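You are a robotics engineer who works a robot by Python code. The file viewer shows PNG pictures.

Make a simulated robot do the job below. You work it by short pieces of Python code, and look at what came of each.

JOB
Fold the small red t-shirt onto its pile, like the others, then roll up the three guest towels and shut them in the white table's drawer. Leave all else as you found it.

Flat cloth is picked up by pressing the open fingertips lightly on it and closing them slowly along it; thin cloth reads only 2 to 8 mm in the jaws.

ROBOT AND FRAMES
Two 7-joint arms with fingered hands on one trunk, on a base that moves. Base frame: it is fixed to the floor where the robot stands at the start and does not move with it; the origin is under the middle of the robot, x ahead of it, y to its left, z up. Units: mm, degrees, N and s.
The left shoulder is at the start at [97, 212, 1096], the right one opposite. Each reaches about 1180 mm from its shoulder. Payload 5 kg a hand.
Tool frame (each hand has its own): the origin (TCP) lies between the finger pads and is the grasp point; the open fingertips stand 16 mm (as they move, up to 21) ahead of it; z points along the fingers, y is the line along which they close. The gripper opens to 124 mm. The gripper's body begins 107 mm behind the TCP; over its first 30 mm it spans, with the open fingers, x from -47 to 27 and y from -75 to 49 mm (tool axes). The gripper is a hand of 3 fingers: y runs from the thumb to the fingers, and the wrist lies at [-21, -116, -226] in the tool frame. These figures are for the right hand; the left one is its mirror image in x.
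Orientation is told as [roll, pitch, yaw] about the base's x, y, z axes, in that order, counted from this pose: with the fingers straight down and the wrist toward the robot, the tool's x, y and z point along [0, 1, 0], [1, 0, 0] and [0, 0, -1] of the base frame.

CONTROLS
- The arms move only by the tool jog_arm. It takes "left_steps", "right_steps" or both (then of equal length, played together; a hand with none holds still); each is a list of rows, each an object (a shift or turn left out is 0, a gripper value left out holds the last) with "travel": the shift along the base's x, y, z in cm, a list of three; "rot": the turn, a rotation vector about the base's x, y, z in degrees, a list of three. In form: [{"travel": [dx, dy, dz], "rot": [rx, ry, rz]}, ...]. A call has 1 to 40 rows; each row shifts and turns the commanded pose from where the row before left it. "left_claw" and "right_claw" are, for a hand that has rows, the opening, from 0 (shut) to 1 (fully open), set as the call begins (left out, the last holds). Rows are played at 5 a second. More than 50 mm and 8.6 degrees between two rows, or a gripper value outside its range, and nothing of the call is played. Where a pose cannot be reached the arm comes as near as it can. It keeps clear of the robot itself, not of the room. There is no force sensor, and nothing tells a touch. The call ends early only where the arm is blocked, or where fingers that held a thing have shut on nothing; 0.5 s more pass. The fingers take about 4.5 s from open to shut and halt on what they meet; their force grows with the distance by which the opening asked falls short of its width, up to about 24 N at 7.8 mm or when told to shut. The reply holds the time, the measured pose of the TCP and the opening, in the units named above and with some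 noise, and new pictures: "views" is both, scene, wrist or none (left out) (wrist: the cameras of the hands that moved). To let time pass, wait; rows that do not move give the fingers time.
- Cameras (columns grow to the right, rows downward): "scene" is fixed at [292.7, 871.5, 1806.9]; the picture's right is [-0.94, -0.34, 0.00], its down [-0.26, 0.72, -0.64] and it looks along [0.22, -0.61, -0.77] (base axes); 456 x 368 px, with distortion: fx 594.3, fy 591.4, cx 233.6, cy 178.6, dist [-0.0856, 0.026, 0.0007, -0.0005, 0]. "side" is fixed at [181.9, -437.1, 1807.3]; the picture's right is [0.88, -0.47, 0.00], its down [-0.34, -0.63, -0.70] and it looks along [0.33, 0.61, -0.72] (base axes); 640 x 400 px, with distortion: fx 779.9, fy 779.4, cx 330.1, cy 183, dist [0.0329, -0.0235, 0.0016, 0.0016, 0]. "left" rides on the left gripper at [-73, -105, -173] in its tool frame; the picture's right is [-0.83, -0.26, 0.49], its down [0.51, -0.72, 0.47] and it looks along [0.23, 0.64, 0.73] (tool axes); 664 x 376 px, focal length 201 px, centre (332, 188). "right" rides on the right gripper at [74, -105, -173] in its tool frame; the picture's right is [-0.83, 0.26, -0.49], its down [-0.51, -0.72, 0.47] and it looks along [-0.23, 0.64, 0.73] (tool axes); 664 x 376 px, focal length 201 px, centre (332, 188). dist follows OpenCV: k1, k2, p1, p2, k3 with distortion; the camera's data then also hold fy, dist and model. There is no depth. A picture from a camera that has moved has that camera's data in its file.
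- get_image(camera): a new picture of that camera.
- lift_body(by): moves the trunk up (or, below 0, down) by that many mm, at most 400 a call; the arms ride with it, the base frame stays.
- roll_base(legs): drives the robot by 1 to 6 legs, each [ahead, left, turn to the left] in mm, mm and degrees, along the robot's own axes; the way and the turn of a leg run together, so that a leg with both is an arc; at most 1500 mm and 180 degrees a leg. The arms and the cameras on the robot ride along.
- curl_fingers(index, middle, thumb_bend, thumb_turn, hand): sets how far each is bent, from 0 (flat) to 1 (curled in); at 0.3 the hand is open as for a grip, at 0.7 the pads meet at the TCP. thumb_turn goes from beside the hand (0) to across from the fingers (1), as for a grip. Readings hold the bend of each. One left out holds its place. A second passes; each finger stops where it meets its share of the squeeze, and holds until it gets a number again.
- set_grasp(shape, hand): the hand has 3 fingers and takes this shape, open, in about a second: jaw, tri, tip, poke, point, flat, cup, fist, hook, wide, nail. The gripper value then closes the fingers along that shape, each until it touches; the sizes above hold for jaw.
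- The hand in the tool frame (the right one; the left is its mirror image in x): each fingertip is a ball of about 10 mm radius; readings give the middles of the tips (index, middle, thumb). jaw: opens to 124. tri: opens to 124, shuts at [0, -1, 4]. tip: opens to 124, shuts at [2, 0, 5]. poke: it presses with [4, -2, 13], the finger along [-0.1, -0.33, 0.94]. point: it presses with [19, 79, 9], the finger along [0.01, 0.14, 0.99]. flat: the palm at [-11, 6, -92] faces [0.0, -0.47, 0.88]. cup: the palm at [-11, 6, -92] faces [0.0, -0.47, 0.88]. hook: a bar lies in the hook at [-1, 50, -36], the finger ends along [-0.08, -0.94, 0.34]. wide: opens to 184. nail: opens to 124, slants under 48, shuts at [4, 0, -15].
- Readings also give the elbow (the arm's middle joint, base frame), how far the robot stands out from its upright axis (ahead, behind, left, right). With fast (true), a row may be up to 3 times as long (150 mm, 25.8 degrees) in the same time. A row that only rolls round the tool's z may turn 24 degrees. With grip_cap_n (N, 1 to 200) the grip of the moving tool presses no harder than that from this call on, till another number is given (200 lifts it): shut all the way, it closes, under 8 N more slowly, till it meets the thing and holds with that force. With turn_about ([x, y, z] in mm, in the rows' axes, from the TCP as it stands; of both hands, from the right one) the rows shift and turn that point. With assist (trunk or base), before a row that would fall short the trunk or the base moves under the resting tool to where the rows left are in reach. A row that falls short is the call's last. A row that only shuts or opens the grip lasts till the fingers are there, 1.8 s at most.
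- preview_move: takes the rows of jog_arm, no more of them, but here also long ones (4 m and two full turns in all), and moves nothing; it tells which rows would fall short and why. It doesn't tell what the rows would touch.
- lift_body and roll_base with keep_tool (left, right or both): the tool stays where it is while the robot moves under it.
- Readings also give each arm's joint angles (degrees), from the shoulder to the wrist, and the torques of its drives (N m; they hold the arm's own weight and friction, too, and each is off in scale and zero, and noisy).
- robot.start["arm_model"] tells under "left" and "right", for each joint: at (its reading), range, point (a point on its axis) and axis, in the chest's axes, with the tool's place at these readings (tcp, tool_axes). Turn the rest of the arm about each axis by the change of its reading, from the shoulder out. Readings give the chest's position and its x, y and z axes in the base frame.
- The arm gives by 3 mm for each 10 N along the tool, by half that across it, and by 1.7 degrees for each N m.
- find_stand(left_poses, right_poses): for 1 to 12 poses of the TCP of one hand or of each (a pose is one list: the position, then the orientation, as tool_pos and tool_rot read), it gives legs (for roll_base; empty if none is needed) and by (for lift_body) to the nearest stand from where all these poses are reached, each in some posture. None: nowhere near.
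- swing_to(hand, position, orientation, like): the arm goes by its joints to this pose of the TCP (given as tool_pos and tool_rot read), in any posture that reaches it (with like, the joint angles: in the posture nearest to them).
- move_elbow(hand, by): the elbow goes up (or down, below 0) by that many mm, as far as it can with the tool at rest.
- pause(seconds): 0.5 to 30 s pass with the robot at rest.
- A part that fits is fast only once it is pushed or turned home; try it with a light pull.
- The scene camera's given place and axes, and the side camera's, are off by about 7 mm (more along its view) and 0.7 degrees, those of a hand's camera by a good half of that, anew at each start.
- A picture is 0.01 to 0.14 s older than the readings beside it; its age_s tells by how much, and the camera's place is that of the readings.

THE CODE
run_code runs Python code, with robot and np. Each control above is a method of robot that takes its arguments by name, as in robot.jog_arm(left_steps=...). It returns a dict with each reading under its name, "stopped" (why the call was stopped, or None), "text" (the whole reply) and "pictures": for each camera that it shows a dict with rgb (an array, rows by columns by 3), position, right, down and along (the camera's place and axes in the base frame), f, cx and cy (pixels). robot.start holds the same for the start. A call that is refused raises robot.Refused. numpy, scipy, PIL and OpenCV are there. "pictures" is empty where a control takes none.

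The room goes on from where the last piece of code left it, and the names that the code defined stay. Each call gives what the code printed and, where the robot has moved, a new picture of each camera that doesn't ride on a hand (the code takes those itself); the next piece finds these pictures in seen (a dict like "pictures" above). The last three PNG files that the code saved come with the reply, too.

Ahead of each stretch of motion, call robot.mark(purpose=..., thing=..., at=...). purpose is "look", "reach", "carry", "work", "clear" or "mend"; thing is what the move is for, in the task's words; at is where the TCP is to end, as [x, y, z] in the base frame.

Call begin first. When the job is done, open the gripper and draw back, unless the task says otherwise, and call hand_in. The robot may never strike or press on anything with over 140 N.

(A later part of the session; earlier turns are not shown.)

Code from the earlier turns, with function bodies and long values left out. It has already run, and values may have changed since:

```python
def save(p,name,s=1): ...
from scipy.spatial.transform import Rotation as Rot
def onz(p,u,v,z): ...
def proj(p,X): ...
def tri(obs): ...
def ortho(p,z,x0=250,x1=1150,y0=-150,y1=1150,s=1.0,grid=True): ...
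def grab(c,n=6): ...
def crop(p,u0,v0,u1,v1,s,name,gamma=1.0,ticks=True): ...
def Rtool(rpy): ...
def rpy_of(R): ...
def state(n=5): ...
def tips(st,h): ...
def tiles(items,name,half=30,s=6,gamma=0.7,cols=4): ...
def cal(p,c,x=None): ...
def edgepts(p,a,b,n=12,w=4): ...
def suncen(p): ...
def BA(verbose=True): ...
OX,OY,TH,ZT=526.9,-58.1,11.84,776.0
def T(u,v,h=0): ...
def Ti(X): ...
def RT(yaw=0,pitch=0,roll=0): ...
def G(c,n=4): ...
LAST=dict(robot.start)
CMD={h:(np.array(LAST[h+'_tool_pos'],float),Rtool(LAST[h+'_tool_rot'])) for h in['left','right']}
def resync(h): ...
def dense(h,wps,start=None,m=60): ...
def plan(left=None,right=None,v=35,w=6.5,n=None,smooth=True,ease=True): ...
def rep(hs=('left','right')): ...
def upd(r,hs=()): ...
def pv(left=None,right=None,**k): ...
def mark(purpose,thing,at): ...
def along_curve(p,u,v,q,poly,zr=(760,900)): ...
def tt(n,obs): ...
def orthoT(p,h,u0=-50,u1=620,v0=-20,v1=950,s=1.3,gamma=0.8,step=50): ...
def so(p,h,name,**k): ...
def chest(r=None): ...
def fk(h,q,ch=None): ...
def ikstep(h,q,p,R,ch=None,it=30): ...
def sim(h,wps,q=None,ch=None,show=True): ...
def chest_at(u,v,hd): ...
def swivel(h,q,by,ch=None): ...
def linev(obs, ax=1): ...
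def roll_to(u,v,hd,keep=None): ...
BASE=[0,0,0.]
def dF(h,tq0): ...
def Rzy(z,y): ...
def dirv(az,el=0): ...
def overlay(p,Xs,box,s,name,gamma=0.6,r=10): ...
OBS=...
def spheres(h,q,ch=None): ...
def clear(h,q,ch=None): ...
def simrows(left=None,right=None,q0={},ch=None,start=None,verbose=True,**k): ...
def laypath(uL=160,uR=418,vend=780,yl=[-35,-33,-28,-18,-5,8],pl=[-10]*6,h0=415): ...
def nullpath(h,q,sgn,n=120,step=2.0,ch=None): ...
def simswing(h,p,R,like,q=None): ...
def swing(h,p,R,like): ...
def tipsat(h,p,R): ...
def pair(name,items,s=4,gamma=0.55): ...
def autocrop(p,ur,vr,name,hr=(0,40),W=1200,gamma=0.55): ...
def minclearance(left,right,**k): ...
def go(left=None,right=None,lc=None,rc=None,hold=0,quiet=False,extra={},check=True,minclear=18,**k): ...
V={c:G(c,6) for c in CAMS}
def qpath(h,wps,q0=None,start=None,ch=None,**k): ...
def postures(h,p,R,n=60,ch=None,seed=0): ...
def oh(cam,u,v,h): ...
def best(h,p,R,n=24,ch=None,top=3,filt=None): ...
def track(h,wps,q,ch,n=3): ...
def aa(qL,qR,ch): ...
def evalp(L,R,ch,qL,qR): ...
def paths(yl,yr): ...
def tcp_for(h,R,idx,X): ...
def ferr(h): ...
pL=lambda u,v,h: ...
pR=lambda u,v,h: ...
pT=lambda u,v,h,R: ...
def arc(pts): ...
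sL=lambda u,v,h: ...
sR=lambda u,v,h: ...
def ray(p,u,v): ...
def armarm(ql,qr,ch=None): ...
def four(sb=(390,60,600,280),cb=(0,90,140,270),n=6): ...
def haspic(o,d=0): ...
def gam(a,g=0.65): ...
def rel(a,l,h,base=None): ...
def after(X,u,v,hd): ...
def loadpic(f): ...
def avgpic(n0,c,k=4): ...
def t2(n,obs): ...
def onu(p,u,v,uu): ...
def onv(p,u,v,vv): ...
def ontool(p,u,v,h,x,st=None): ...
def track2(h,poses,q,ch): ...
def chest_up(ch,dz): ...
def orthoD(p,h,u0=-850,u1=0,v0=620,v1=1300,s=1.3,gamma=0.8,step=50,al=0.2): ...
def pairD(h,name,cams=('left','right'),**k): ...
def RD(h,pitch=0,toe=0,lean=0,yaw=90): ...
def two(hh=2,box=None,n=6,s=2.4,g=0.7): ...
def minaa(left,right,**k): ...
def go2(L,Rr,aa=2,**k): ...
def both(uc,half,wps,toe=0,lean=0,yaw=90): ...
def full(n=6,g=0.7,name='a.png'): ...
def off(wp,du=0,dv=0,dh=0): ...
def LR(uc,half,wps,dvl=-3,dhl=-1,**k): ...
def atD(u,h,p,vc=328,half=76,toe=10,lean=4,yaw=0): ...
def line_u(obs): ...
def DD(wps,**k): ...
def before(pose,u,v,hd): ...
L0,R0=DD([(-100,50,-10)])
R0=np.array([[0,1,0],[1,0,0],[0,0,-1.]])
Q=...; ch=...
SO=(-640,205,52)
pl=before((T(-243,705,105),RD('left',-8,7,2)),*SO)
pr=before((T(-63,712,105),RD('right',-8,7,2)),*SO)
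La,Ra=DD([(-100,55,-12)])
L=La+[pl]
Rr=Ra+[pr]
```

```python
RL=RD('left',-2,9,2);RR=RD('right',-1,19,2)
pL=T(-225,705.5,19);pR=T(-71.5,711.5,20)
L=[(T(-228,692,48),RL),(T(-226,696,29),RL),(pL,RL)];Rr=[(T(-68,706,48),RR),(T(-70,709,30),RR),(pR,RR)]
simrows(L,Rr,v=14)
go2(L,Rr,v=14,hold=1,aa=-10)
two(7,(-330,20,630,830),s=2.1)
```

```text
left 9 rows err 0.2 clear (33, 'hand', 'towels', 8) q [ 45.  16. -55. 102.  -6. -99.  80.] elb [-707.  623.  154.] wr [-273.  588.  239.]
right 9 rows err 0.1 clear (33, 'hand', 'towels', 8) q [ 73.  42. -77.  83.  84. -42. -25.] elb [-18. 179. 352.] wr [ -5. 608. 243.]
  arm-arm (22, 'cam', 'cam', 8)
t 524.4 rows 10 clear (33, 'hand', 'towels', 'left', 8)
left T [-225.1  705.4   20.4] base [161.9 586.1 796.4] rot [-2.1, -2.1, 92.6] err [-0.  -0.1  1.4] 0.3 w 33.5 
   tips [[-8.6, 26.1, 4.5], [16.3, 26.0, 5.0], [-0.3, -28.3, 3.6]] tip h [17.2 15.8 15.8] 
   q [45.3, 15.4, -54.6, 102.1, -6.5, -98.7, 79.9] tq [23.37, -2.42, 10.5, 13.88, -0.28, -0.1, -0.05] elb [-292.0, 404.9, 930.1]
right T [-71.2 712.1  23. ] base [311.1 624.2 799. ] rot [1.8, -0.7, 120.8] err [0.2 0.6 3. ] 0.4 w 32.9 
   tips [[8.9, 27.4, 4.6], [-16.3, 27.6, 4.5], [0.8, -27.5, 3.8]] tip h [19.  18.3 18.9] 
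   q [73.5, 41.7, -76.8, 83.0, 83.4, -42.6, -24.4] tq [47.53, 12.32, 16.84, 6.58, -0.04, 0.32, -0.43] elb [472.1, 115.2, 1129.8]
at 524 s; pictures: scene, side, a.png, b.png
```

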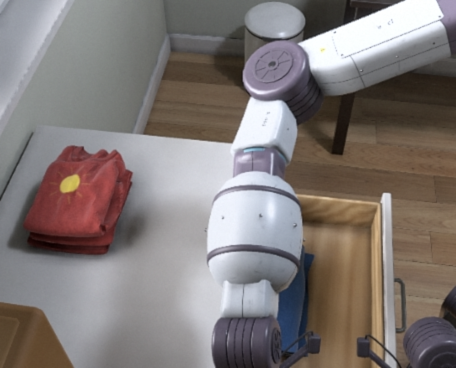

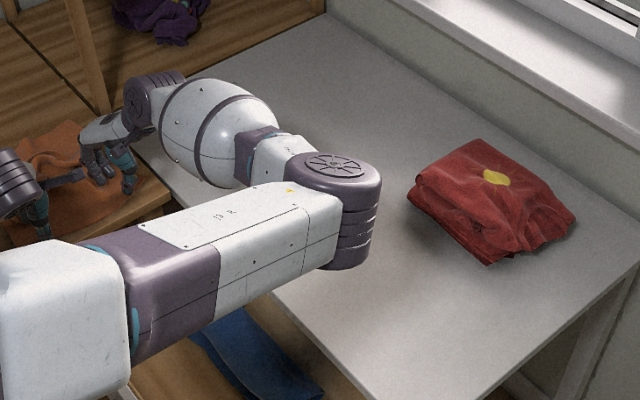

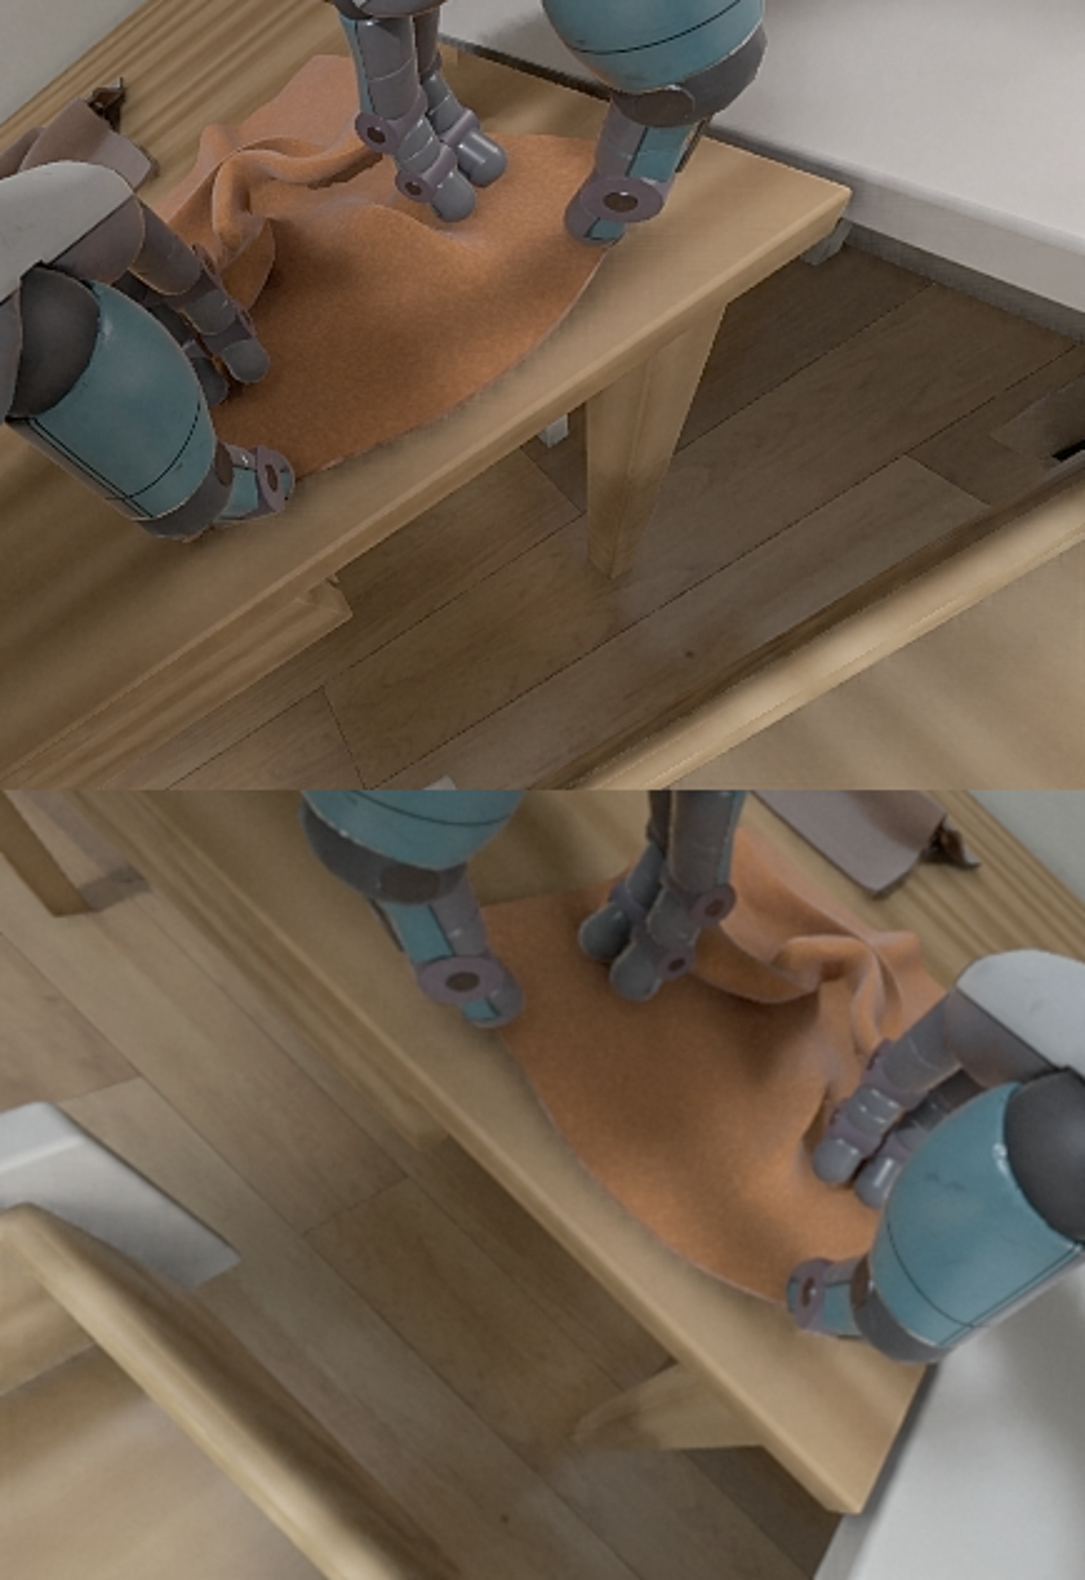

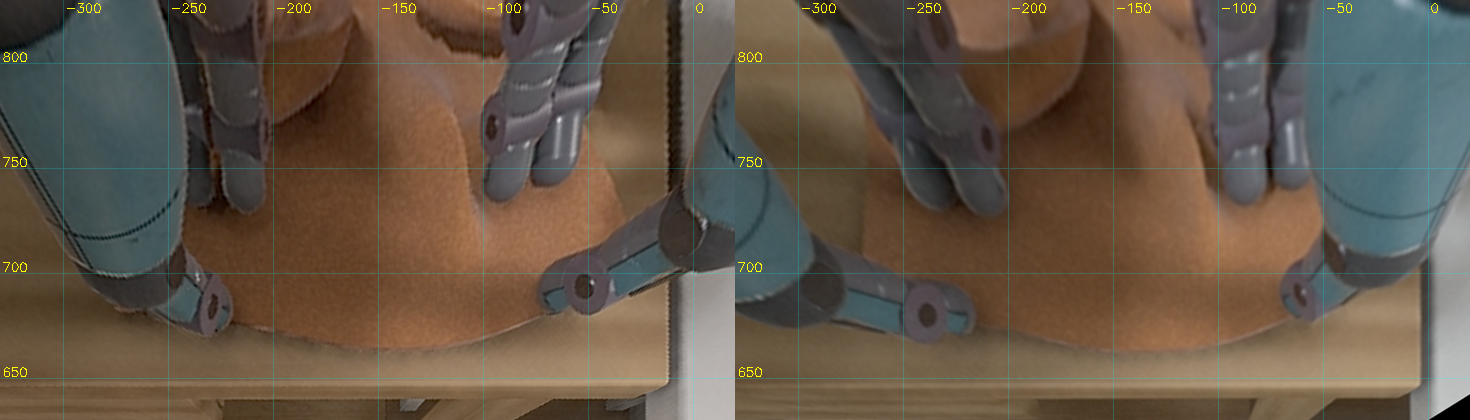

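```python
import inspect
rep()
two(8,(-330,30,640,900),s=2.0)
```

```text
left T [-225.1  705.4   20.4] base [161.9 586.1 796.4] rot [-2.1, -2.1, 92.6] err [-0.  -0.1  1.4] 0.3 w 33.5 
   tips [[-8.6, 26.1, 4.5], [16.3, 26.0, 5.0], [-0.3, -28.3, 3.6]] tip h [17.2 15.8 15.8] 
   q [45.3, 15.4, -54.6, 102.1, -6.5, -98.7, 79.9] tq [23.37, -2.42, 10.5, 13.88, -0.28, -0.1, -0.05] elb [-292.0, 404.9, 930.1]
right T [-71.2 712.1  23. ] base [311.1 624.2 799. ] rot [1.8, -0.7, 120.8] err [0.2 0.6 3. ] 0.4 w 32.9 
   tips [[8.9, 27.4, 4.6], [-16.3, 27.6, 4.5], [0.8, -27.5, 3.8]] tip h [19.  18.3 18.9] 
   q [73.5, 41.7, -76.8, 83.0, 83.4, -42.6, -24.4] tq [47.53, 12.32, 16.84, 6.58, -0.04, 0.32, -0.43] elb [472.1, 115.2, 1129.8]
at 524 s; pictures: a.png, b.png
```

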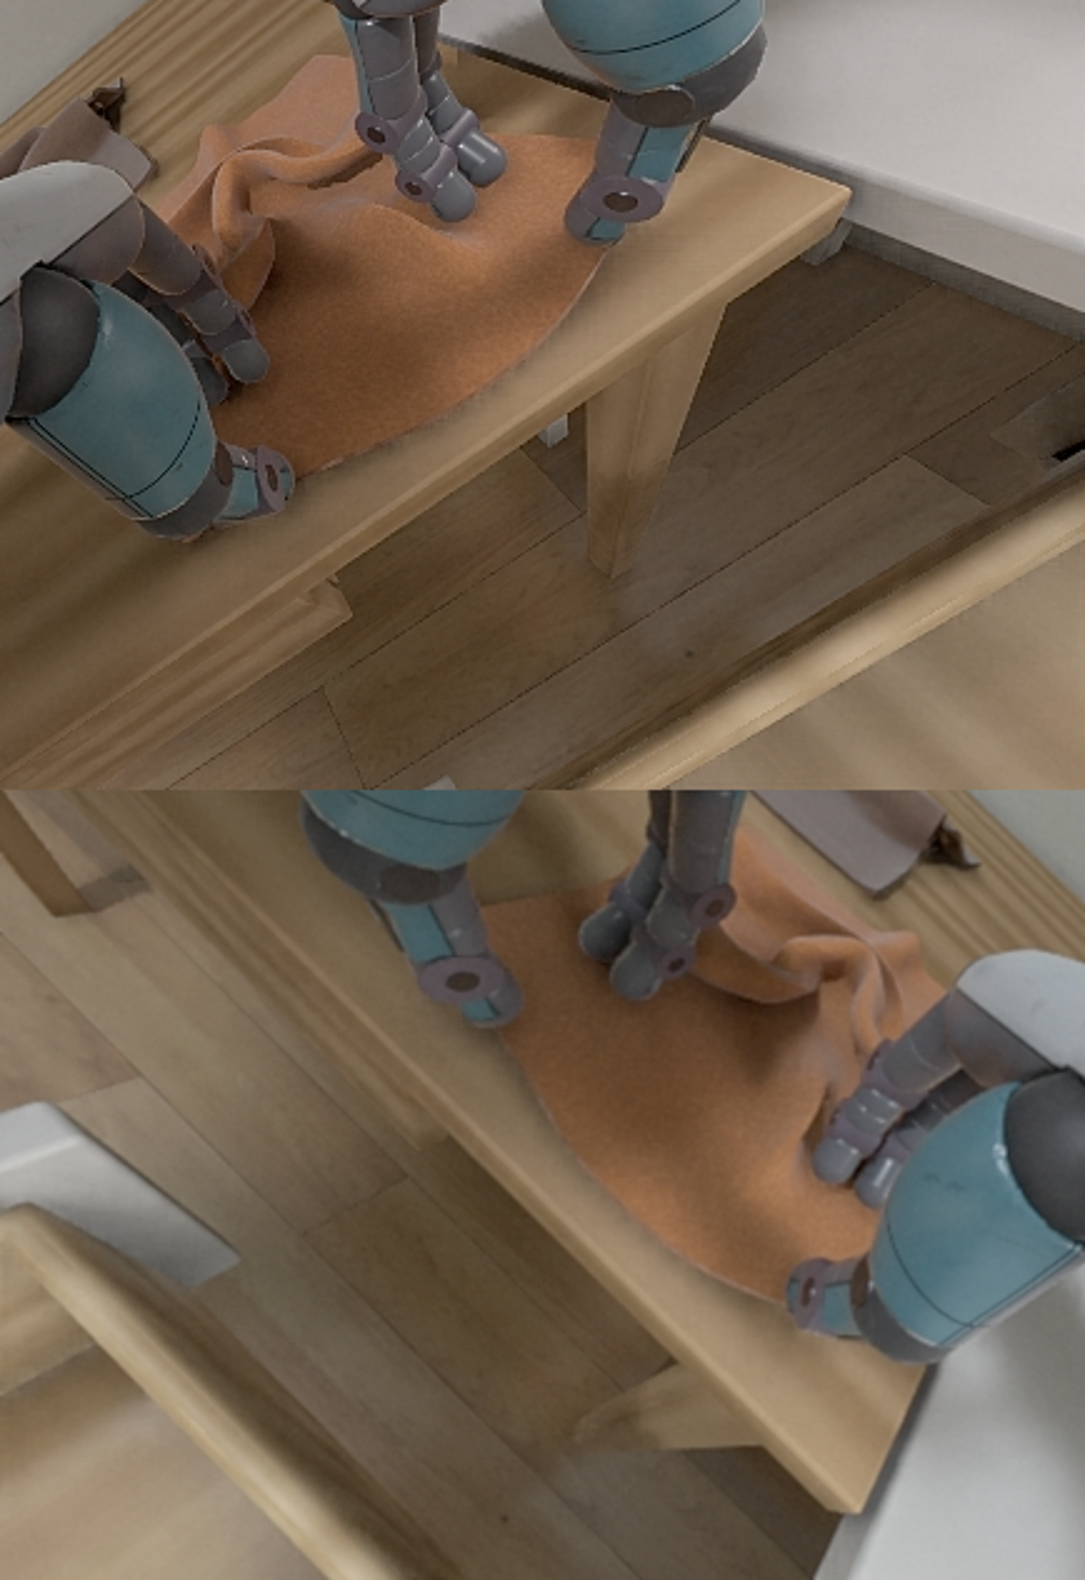

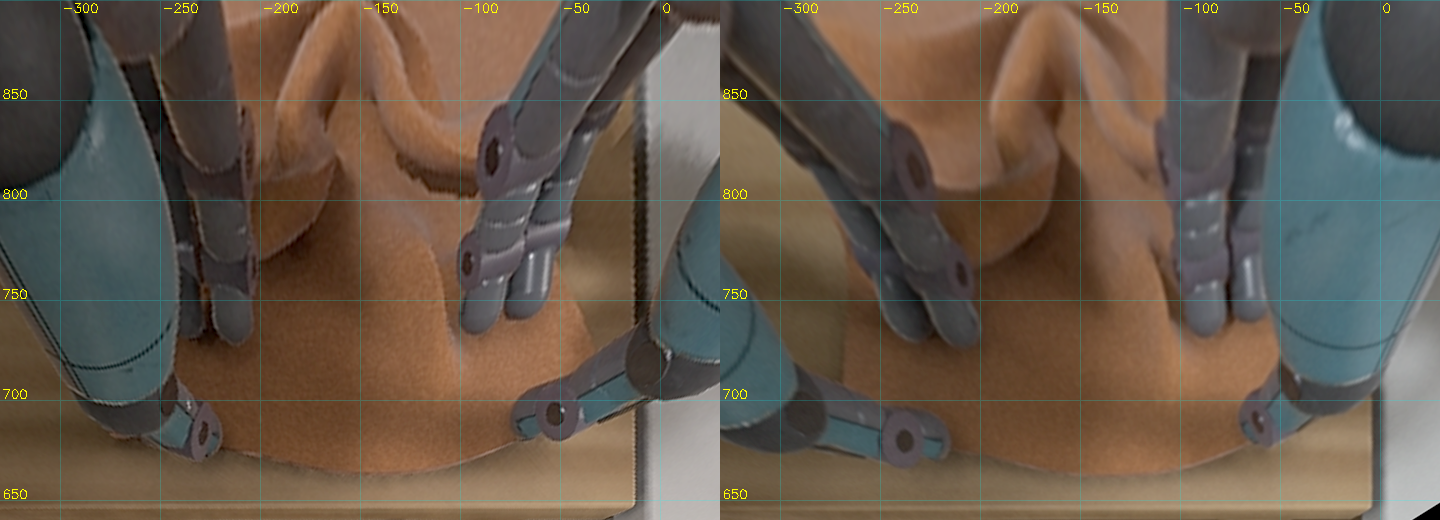

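```python
mark('reach','orange guest towel',T(-71.5,711.5,20))
go2([(T(-225,705.5,18.3),CMD['left'][1])],[(T(-71.5,711.5,20),CMD['right'][1])],aa=-10,lc=0,rc=0,n=2,hold=5)
two(8,(-330,30,640,900),s=2.0)
```

```text
t 527.8 rows 7 clear (32, 'hand', 'towels', 'left', 1)
left T [-224.5  705.7   21. ] base [162.4 586.5 797. ] rot [-2.2, -2.1, 92.6] err [0.5 0.3 2.7] 0.3 w 0.0 
   tips [[-8.0, 8.9, 5.8], [16.1, 3.6, 3.8], [-0.6, -7.8, 4.1]] tip h [15.8 16.7 16.6] 
   q [45.3, 15.4, -54.6, 102.1, -6.6, -98.7, 79.9] tq [23.04, -2.68, 10.56, 13.27, -0.53, -0.01, -0.04] elb [-292.0, 404.9, 930.1]
right T [-71.6 712.   23. ] base [310.7 624.1 799. ] rot [1.8, -0.8, 120.7] err [-0.2  0.5  3. ] 0.3 w 0.0 
   tips [[4.6, 7.0, 6.2], [-15.9, 5.3, 4.2], [-3.8, -13.0, 3.5]] tip h [17.  18.4 19.2] 
   q [73.5, 41.7, -76.8, 83.1, 83.3, -42.6, -24.2] tq [50.11, 13.62, 18.17, 6.15, -0.18, 0.63, -0.37] elb [473.0, 113.9, 1130.0]
at 528 s; pictures: scene, side, a.png, b.png
```

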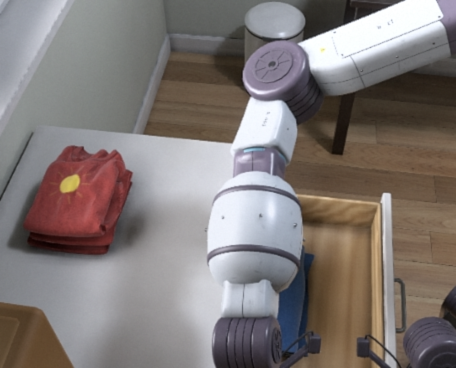

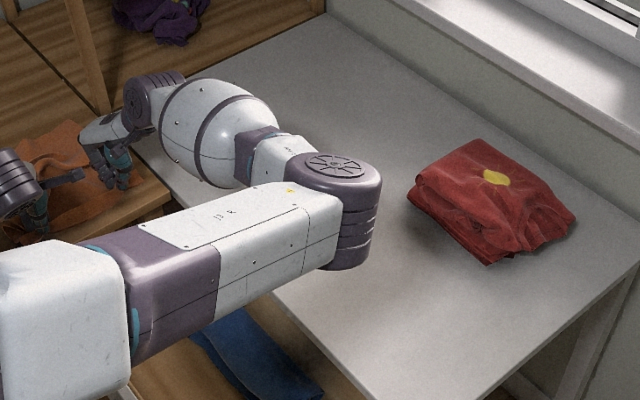

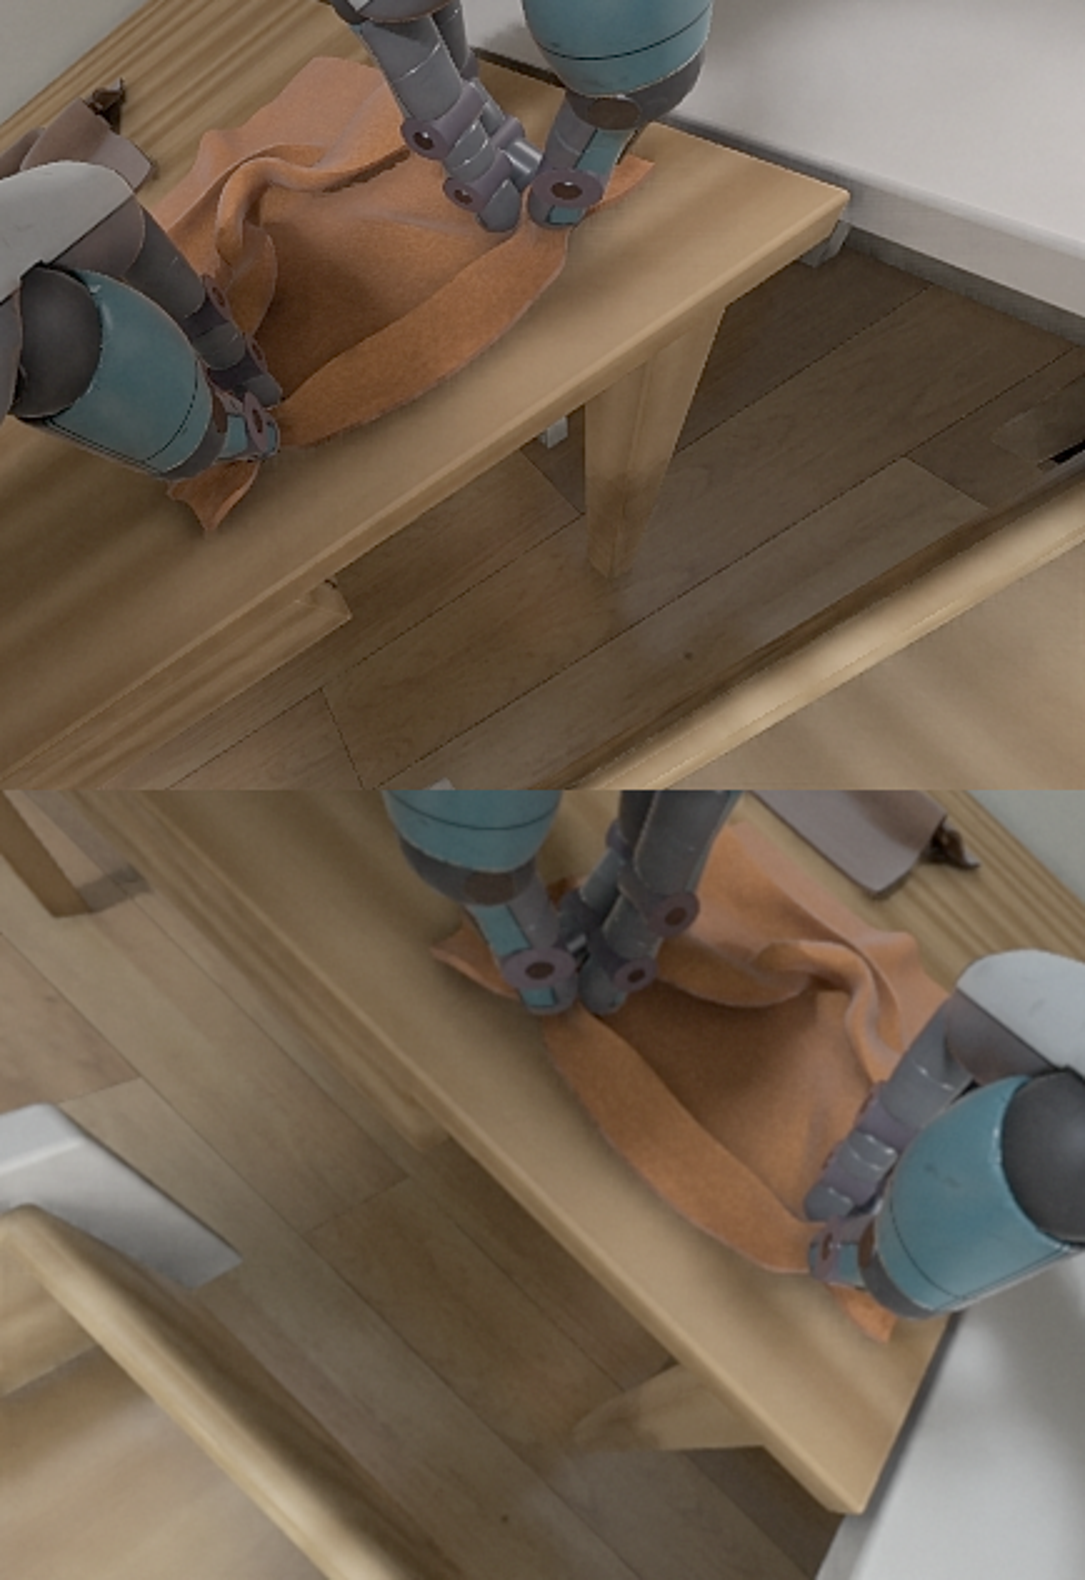

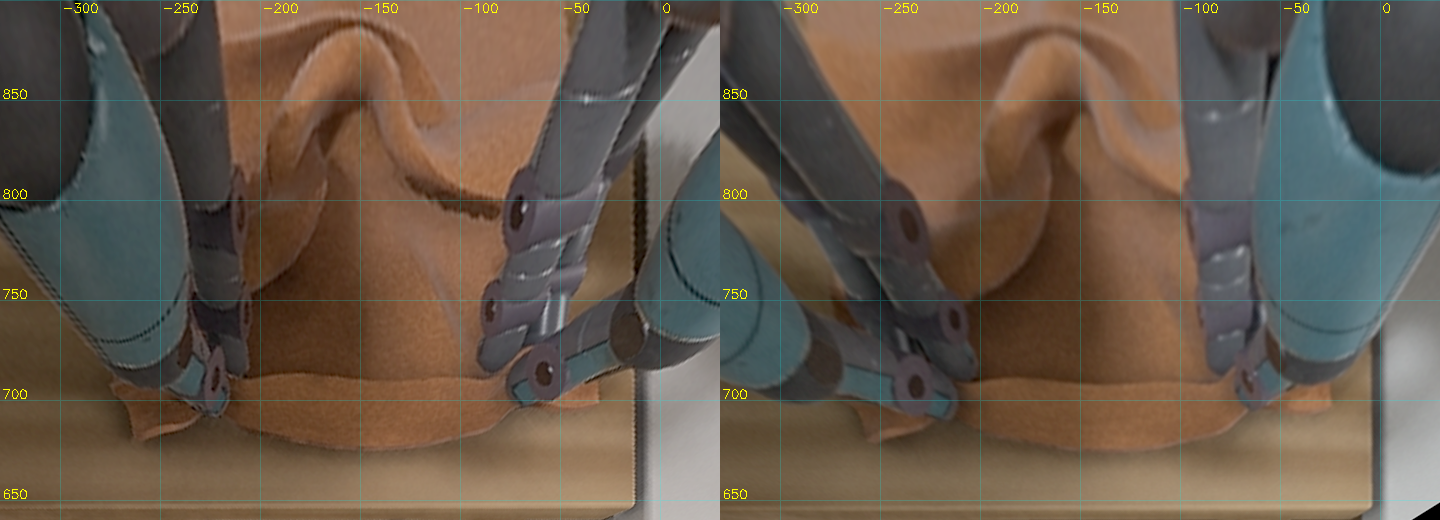

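```python
mark('carry','orange guest towel',T(-71,715,130))
go2([(T(-225,707,50),RD('left',-2,9,2)),(T(-226,712,130),RD('left',-3,9,2))],[(T(-71.5,712,52),RD('right',-1,18,2)),(T(-71,715,130),RD('right',-3,15,2))],aa=-10,v=22)
full()
```

```text
t 529.8 rows 7 clear (40, 'hand', 'towels', 'left', 0)
left T [-225.5  712.6  130.5] base [160.  593.1 906.5] rot [-2.1, -2.9, 92.7] err [0.4 0.7 0.5] 0.2 w 0.0 
   tips [[-8.0, 8.9, 5.8], [16.1, 3.6, 3.8], [-0.6, -7.8, 4.1]] tip h [125.5 126.3 126. ] 
   q [51.0, 15.0, -51.8, 110.0, -3.2, -109.6, 75.7] tq [27.01, -3.51, 13.09, 14.54, -0.64, 0.58, 0.14] elb [-273.0, 440.0, 956.0]
right T [-70.7 715.7 130.6] base [310.8 627.9 906.6] rot [1.8, -2.9, 117.0] err [0.1 0.8 0.6] 0.3 w 0.0 
   tips [[4.6, 7.0, 6.2], [-15.8, 5.8, 4.3], [-3.8, -13.0, 3.5]] tip h [124.9 126.1 126.3] 
   q [79.0, 46.1, -74.8, 92.3, 80.7, -46.4, -12.7] tq [53.65, 12.41, 22.69, 7.54, 0.32, 0.91, -0.34] elb [496.9, 100.0, 1173.2]
at 530 s; pictures: scene, side, a.png
```

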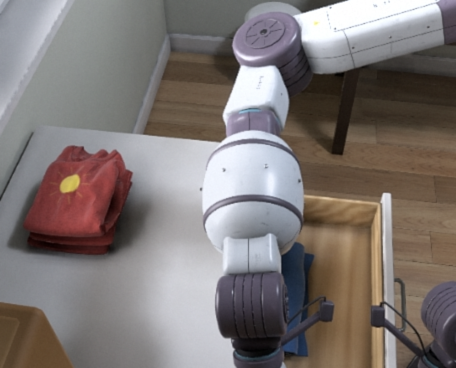

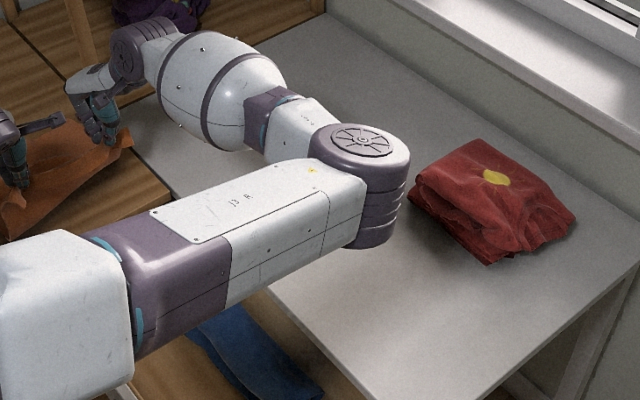

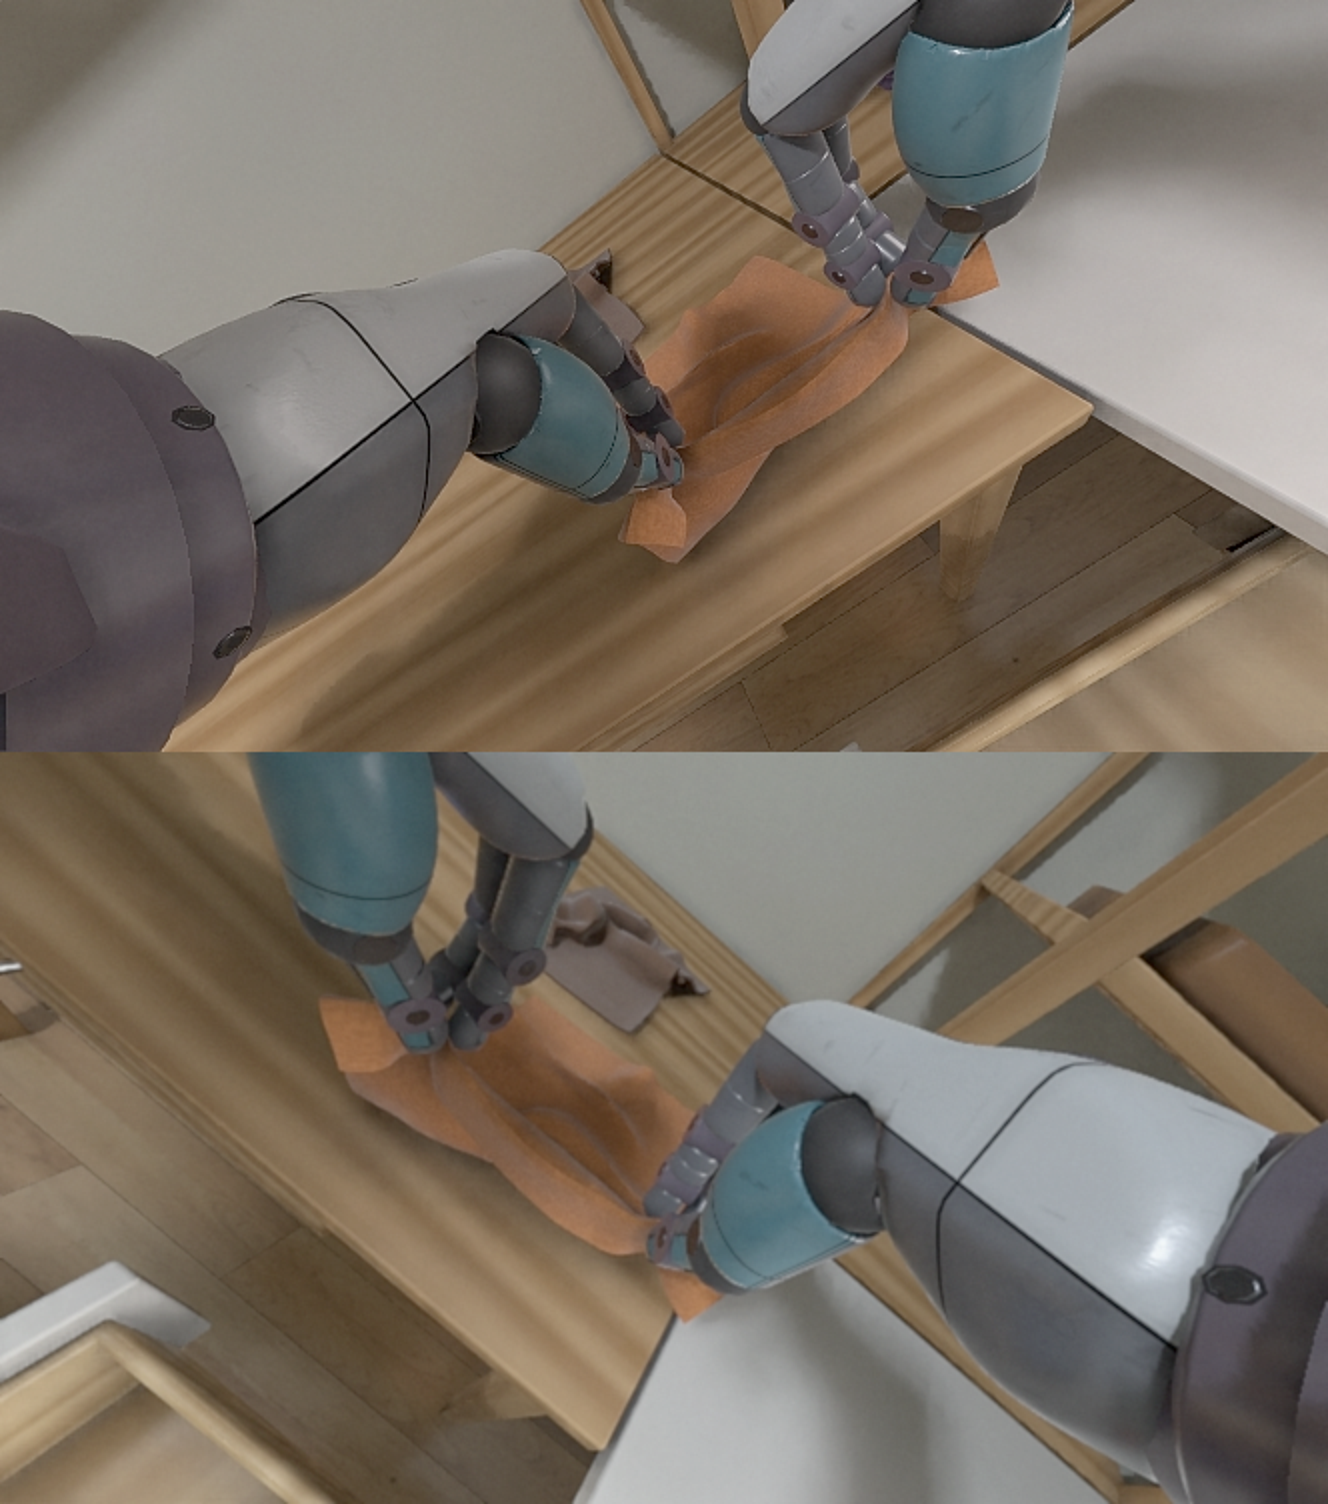

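```python
Lh,Rh=both(-640,78,[(805,415,-3)],toe=10,lean=3)
Lb=before(Lh[0],-640,212,88);Rb=before(Rh[0],-640,212,88)
print(Ti(Lb[0]),Ti(Rb[0]))
L=[(T(-232,716,250),RD('left',-3,8,2,yaw=84)),(T(-275,727,365),RD('left',-3,9,2.5,yaw=70)),Lb]
Rr=[(T(-80,708,250),RD('right',-3,13,2,yaw=84)),(T(-128,675,365),RD('right',-3,11,2.5,yaw=70)),Rb]
for a,b in zip(L,Rr): print(np.linalg.norm(a[0]-b[0]))
print(minaa(L,Rr),minclearance(L,Rr))
o,e=plan(L,Rr);print(robot.preview_move(**o)['text'])
print(OBS)
```

```text
[-349.67585342  732.17689517  415.        ] [-224.01554732  639.73508931  415.        ]
152.21038072352354
155.926264625303
155.99999999999997
(6, 'cam', 'cam') (104, 'elbow', 'desk', 'left', 0)
every row is in reach
left fingertips at the last pose, as now bent (base frame): [[46.0, 590.0, 1186.0], [23.0, 599.0, 1186.0], [30.0, 581.0, 1186.0]]
right fingertips at the last pose, as now bent (base frame): [[173.0, 531.0, 1185.0], [193.0, 525.0, 1185.0], [177.0, 510.0, 1186.0]]
{'post': ([0, 912, 0], [35, 950, 900]), 'board1': ([0, 912, 275], [590, 1380, 305]), 'board2': ([0, 912, 585], [590, 1380, 615]), 'post2': ([555, 912, 0], [590, 950, 900]), 'table': ([0, 0, -30], [590, 905, 3]), 'desk': ([-1270, 640, -150], [0, 1380, 0]), 'towels': ([-430, 670, 0], [-20, 1220, 40]), 'sill': ([535, -300, 172], [700, 790, 202]), 'wall': ([592, -900, -800], [900, 1500, 172]), 'wall2': ([592, -900, 172], [900, 1500, 1500]), 'purple': ([-1250, 980, 0], [-910, 1350, 60]), 'pile': ([295, 100, 0], [487, 352, 88]), 'wall3': ([-1500, 1395, -800], [600, 1600, 1500]), 'wshelf': ([-1250, 1100, 670], [0, 1400, 720]), 'dfront': ([-282, 75, -150], [-249, 572, -30]), 'dleft': ([-280, 545, -150], [0, 560, -36]), 'dright': ([-280, 98, -150], [0, 113, -36]), 'handle': ([-317, 265, -96], [-280, 392, -84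])}
at 530 s; pictures: scene, side
```

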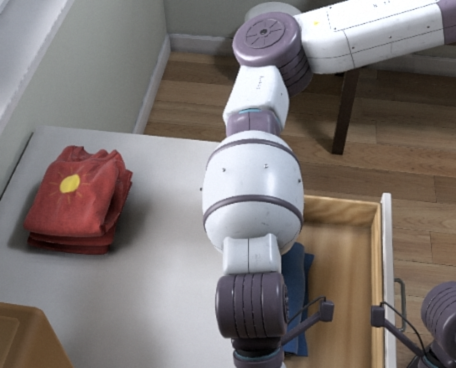

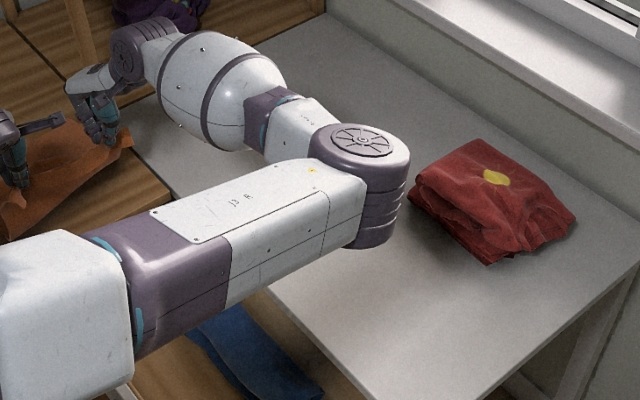

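```python
mark('carry','orange guest towel',Rb[0])
go2(L,Rr,aa=-10,v=32)
full()
```

```text
t 533.5 rows 13 clear (103, 'elbow', 'desk', 'left', 0)
left T [-349.8  732.7  414.7] base [  34.2  587.2 1190.7] rot [-3.0, -3.0, 55.6] err [-0.2  0.4 -0.3] 0.1 w 0.0 
   tips [[-8.0, 8.9, 5.8], [16.2, 3.7, 4.4], [-0.6, -7.8, 4.1]] tip h [409.8 409.7 410.2] 
   q [89.2, 48.6, -58.5, 132.2, 56.3, -93.7, 65.7] tq [28.56, 1.79, 20.3, -2.72, -0.72, 0.76, 0.1] elb [-468.0, 589.9, 1247.0]
right T [-224.3  640.7  414.7] base [ 175.9  522.9 1190.7] rot [3.1, -3.2, 75.4] err [-0.5  0.8 -0.3] 0.2 w 0.0 
   tips [[8.7, 4.9, 5.2], [-15.8, 5.8, 4.3], [-2.8, -11.9, 3.6]] tip h [410.3 409.9 410.3] 
   q [98.2, 46.3, -69.3, 130.1, 58.0, -87.6, 68.3] tq [47.8, 4.6, 20.81, 0.27, -1.01, 0.54, -0.37] elb [512.9, 128.0, 1292.2]
at 537 s; pictures: scene, side, a.png
```

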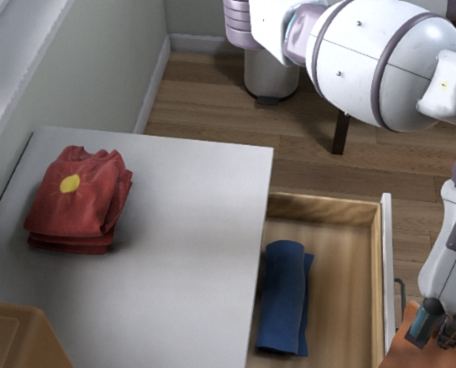

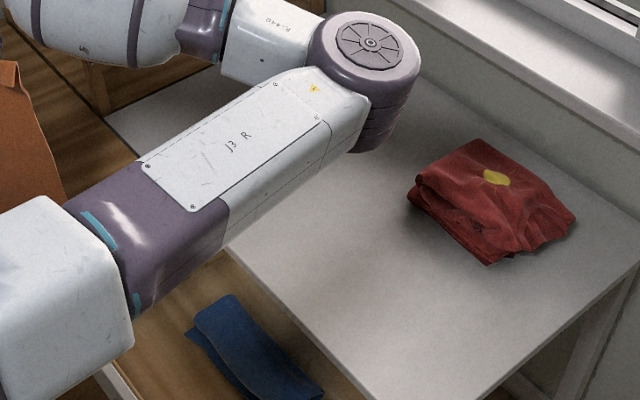

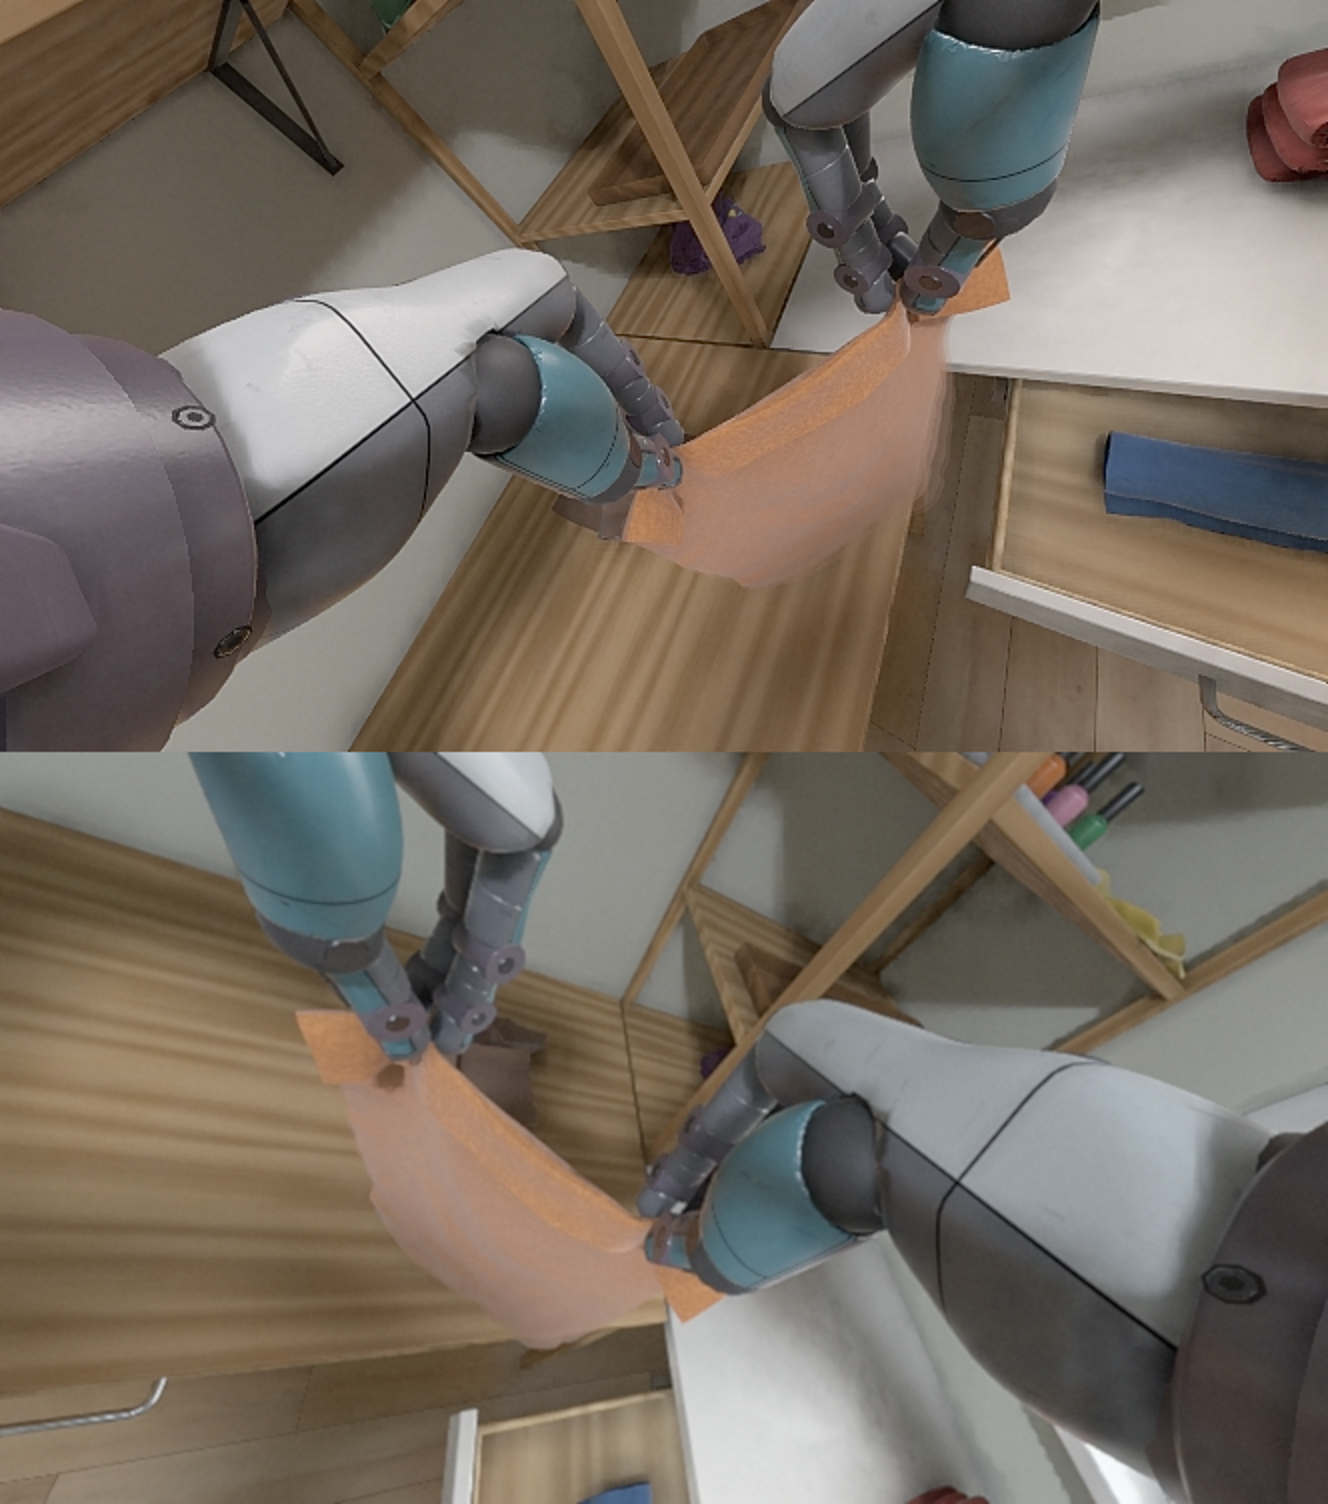

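```python
mark('carry','orange guest towel',Rh[0][0])
roll_to(-640,212,88)
full()
```

```text
t 539.2 base [-143.9, 16.7, 99.1] [-641.  211.    0.] 87.3 chest [-144.6, 38.5, 1338.0] [[-0.1535, 0.945, -0.289], [-0.9871, -0.16, 0.0011], [-0.0452, 0.2854, 0.9573]] [660.0, 260.0, 640.0, 620.0]
left T [-710.   806.1  414.6] base [-333.4  585.2 1190.6] rot [-2.9, -3.0, 91.2] err [0. 0. 0.] 0.0 w 0.0 
   tips [[-7.6, 8.7, 6.2], [15.2, 3.8, 3.8], [-1.9, -7.4, 3.4]] tip h [409.3 410.2 410.9] 
   q [89.2, 48.5, -58.5, 132.1, 56.3, -93.6, 65.6] tq [28.63, 2.43, 20.4, -2.68, -0.83, 0.63, 0.17] elb [-745.1, 295.1, 1247.0]
right T [-554.5  804.6  414.3] base [-180.9  615.6 1190.3] rot [3.1, -3.1, 111.1] err [0. 0. 0.] 0.0 w 0.0 
   tips [[8.7, 4.9, 5.2], [-15.8, 4.9, 4.9], [-2.8, -11.9, 3.6]] tip h [409.8 408.8 409.9] 
   q [98.2, 46.3, -69.3, 130.0, 58.1, -87.6, 68.1] tq [46.5, 5.01, 22.02, 1.04, -0.91, 0.62, -0.26] elb [322.1, 491.3, 1292.1]
at 540 s; pictures: scene, side, a.png
```

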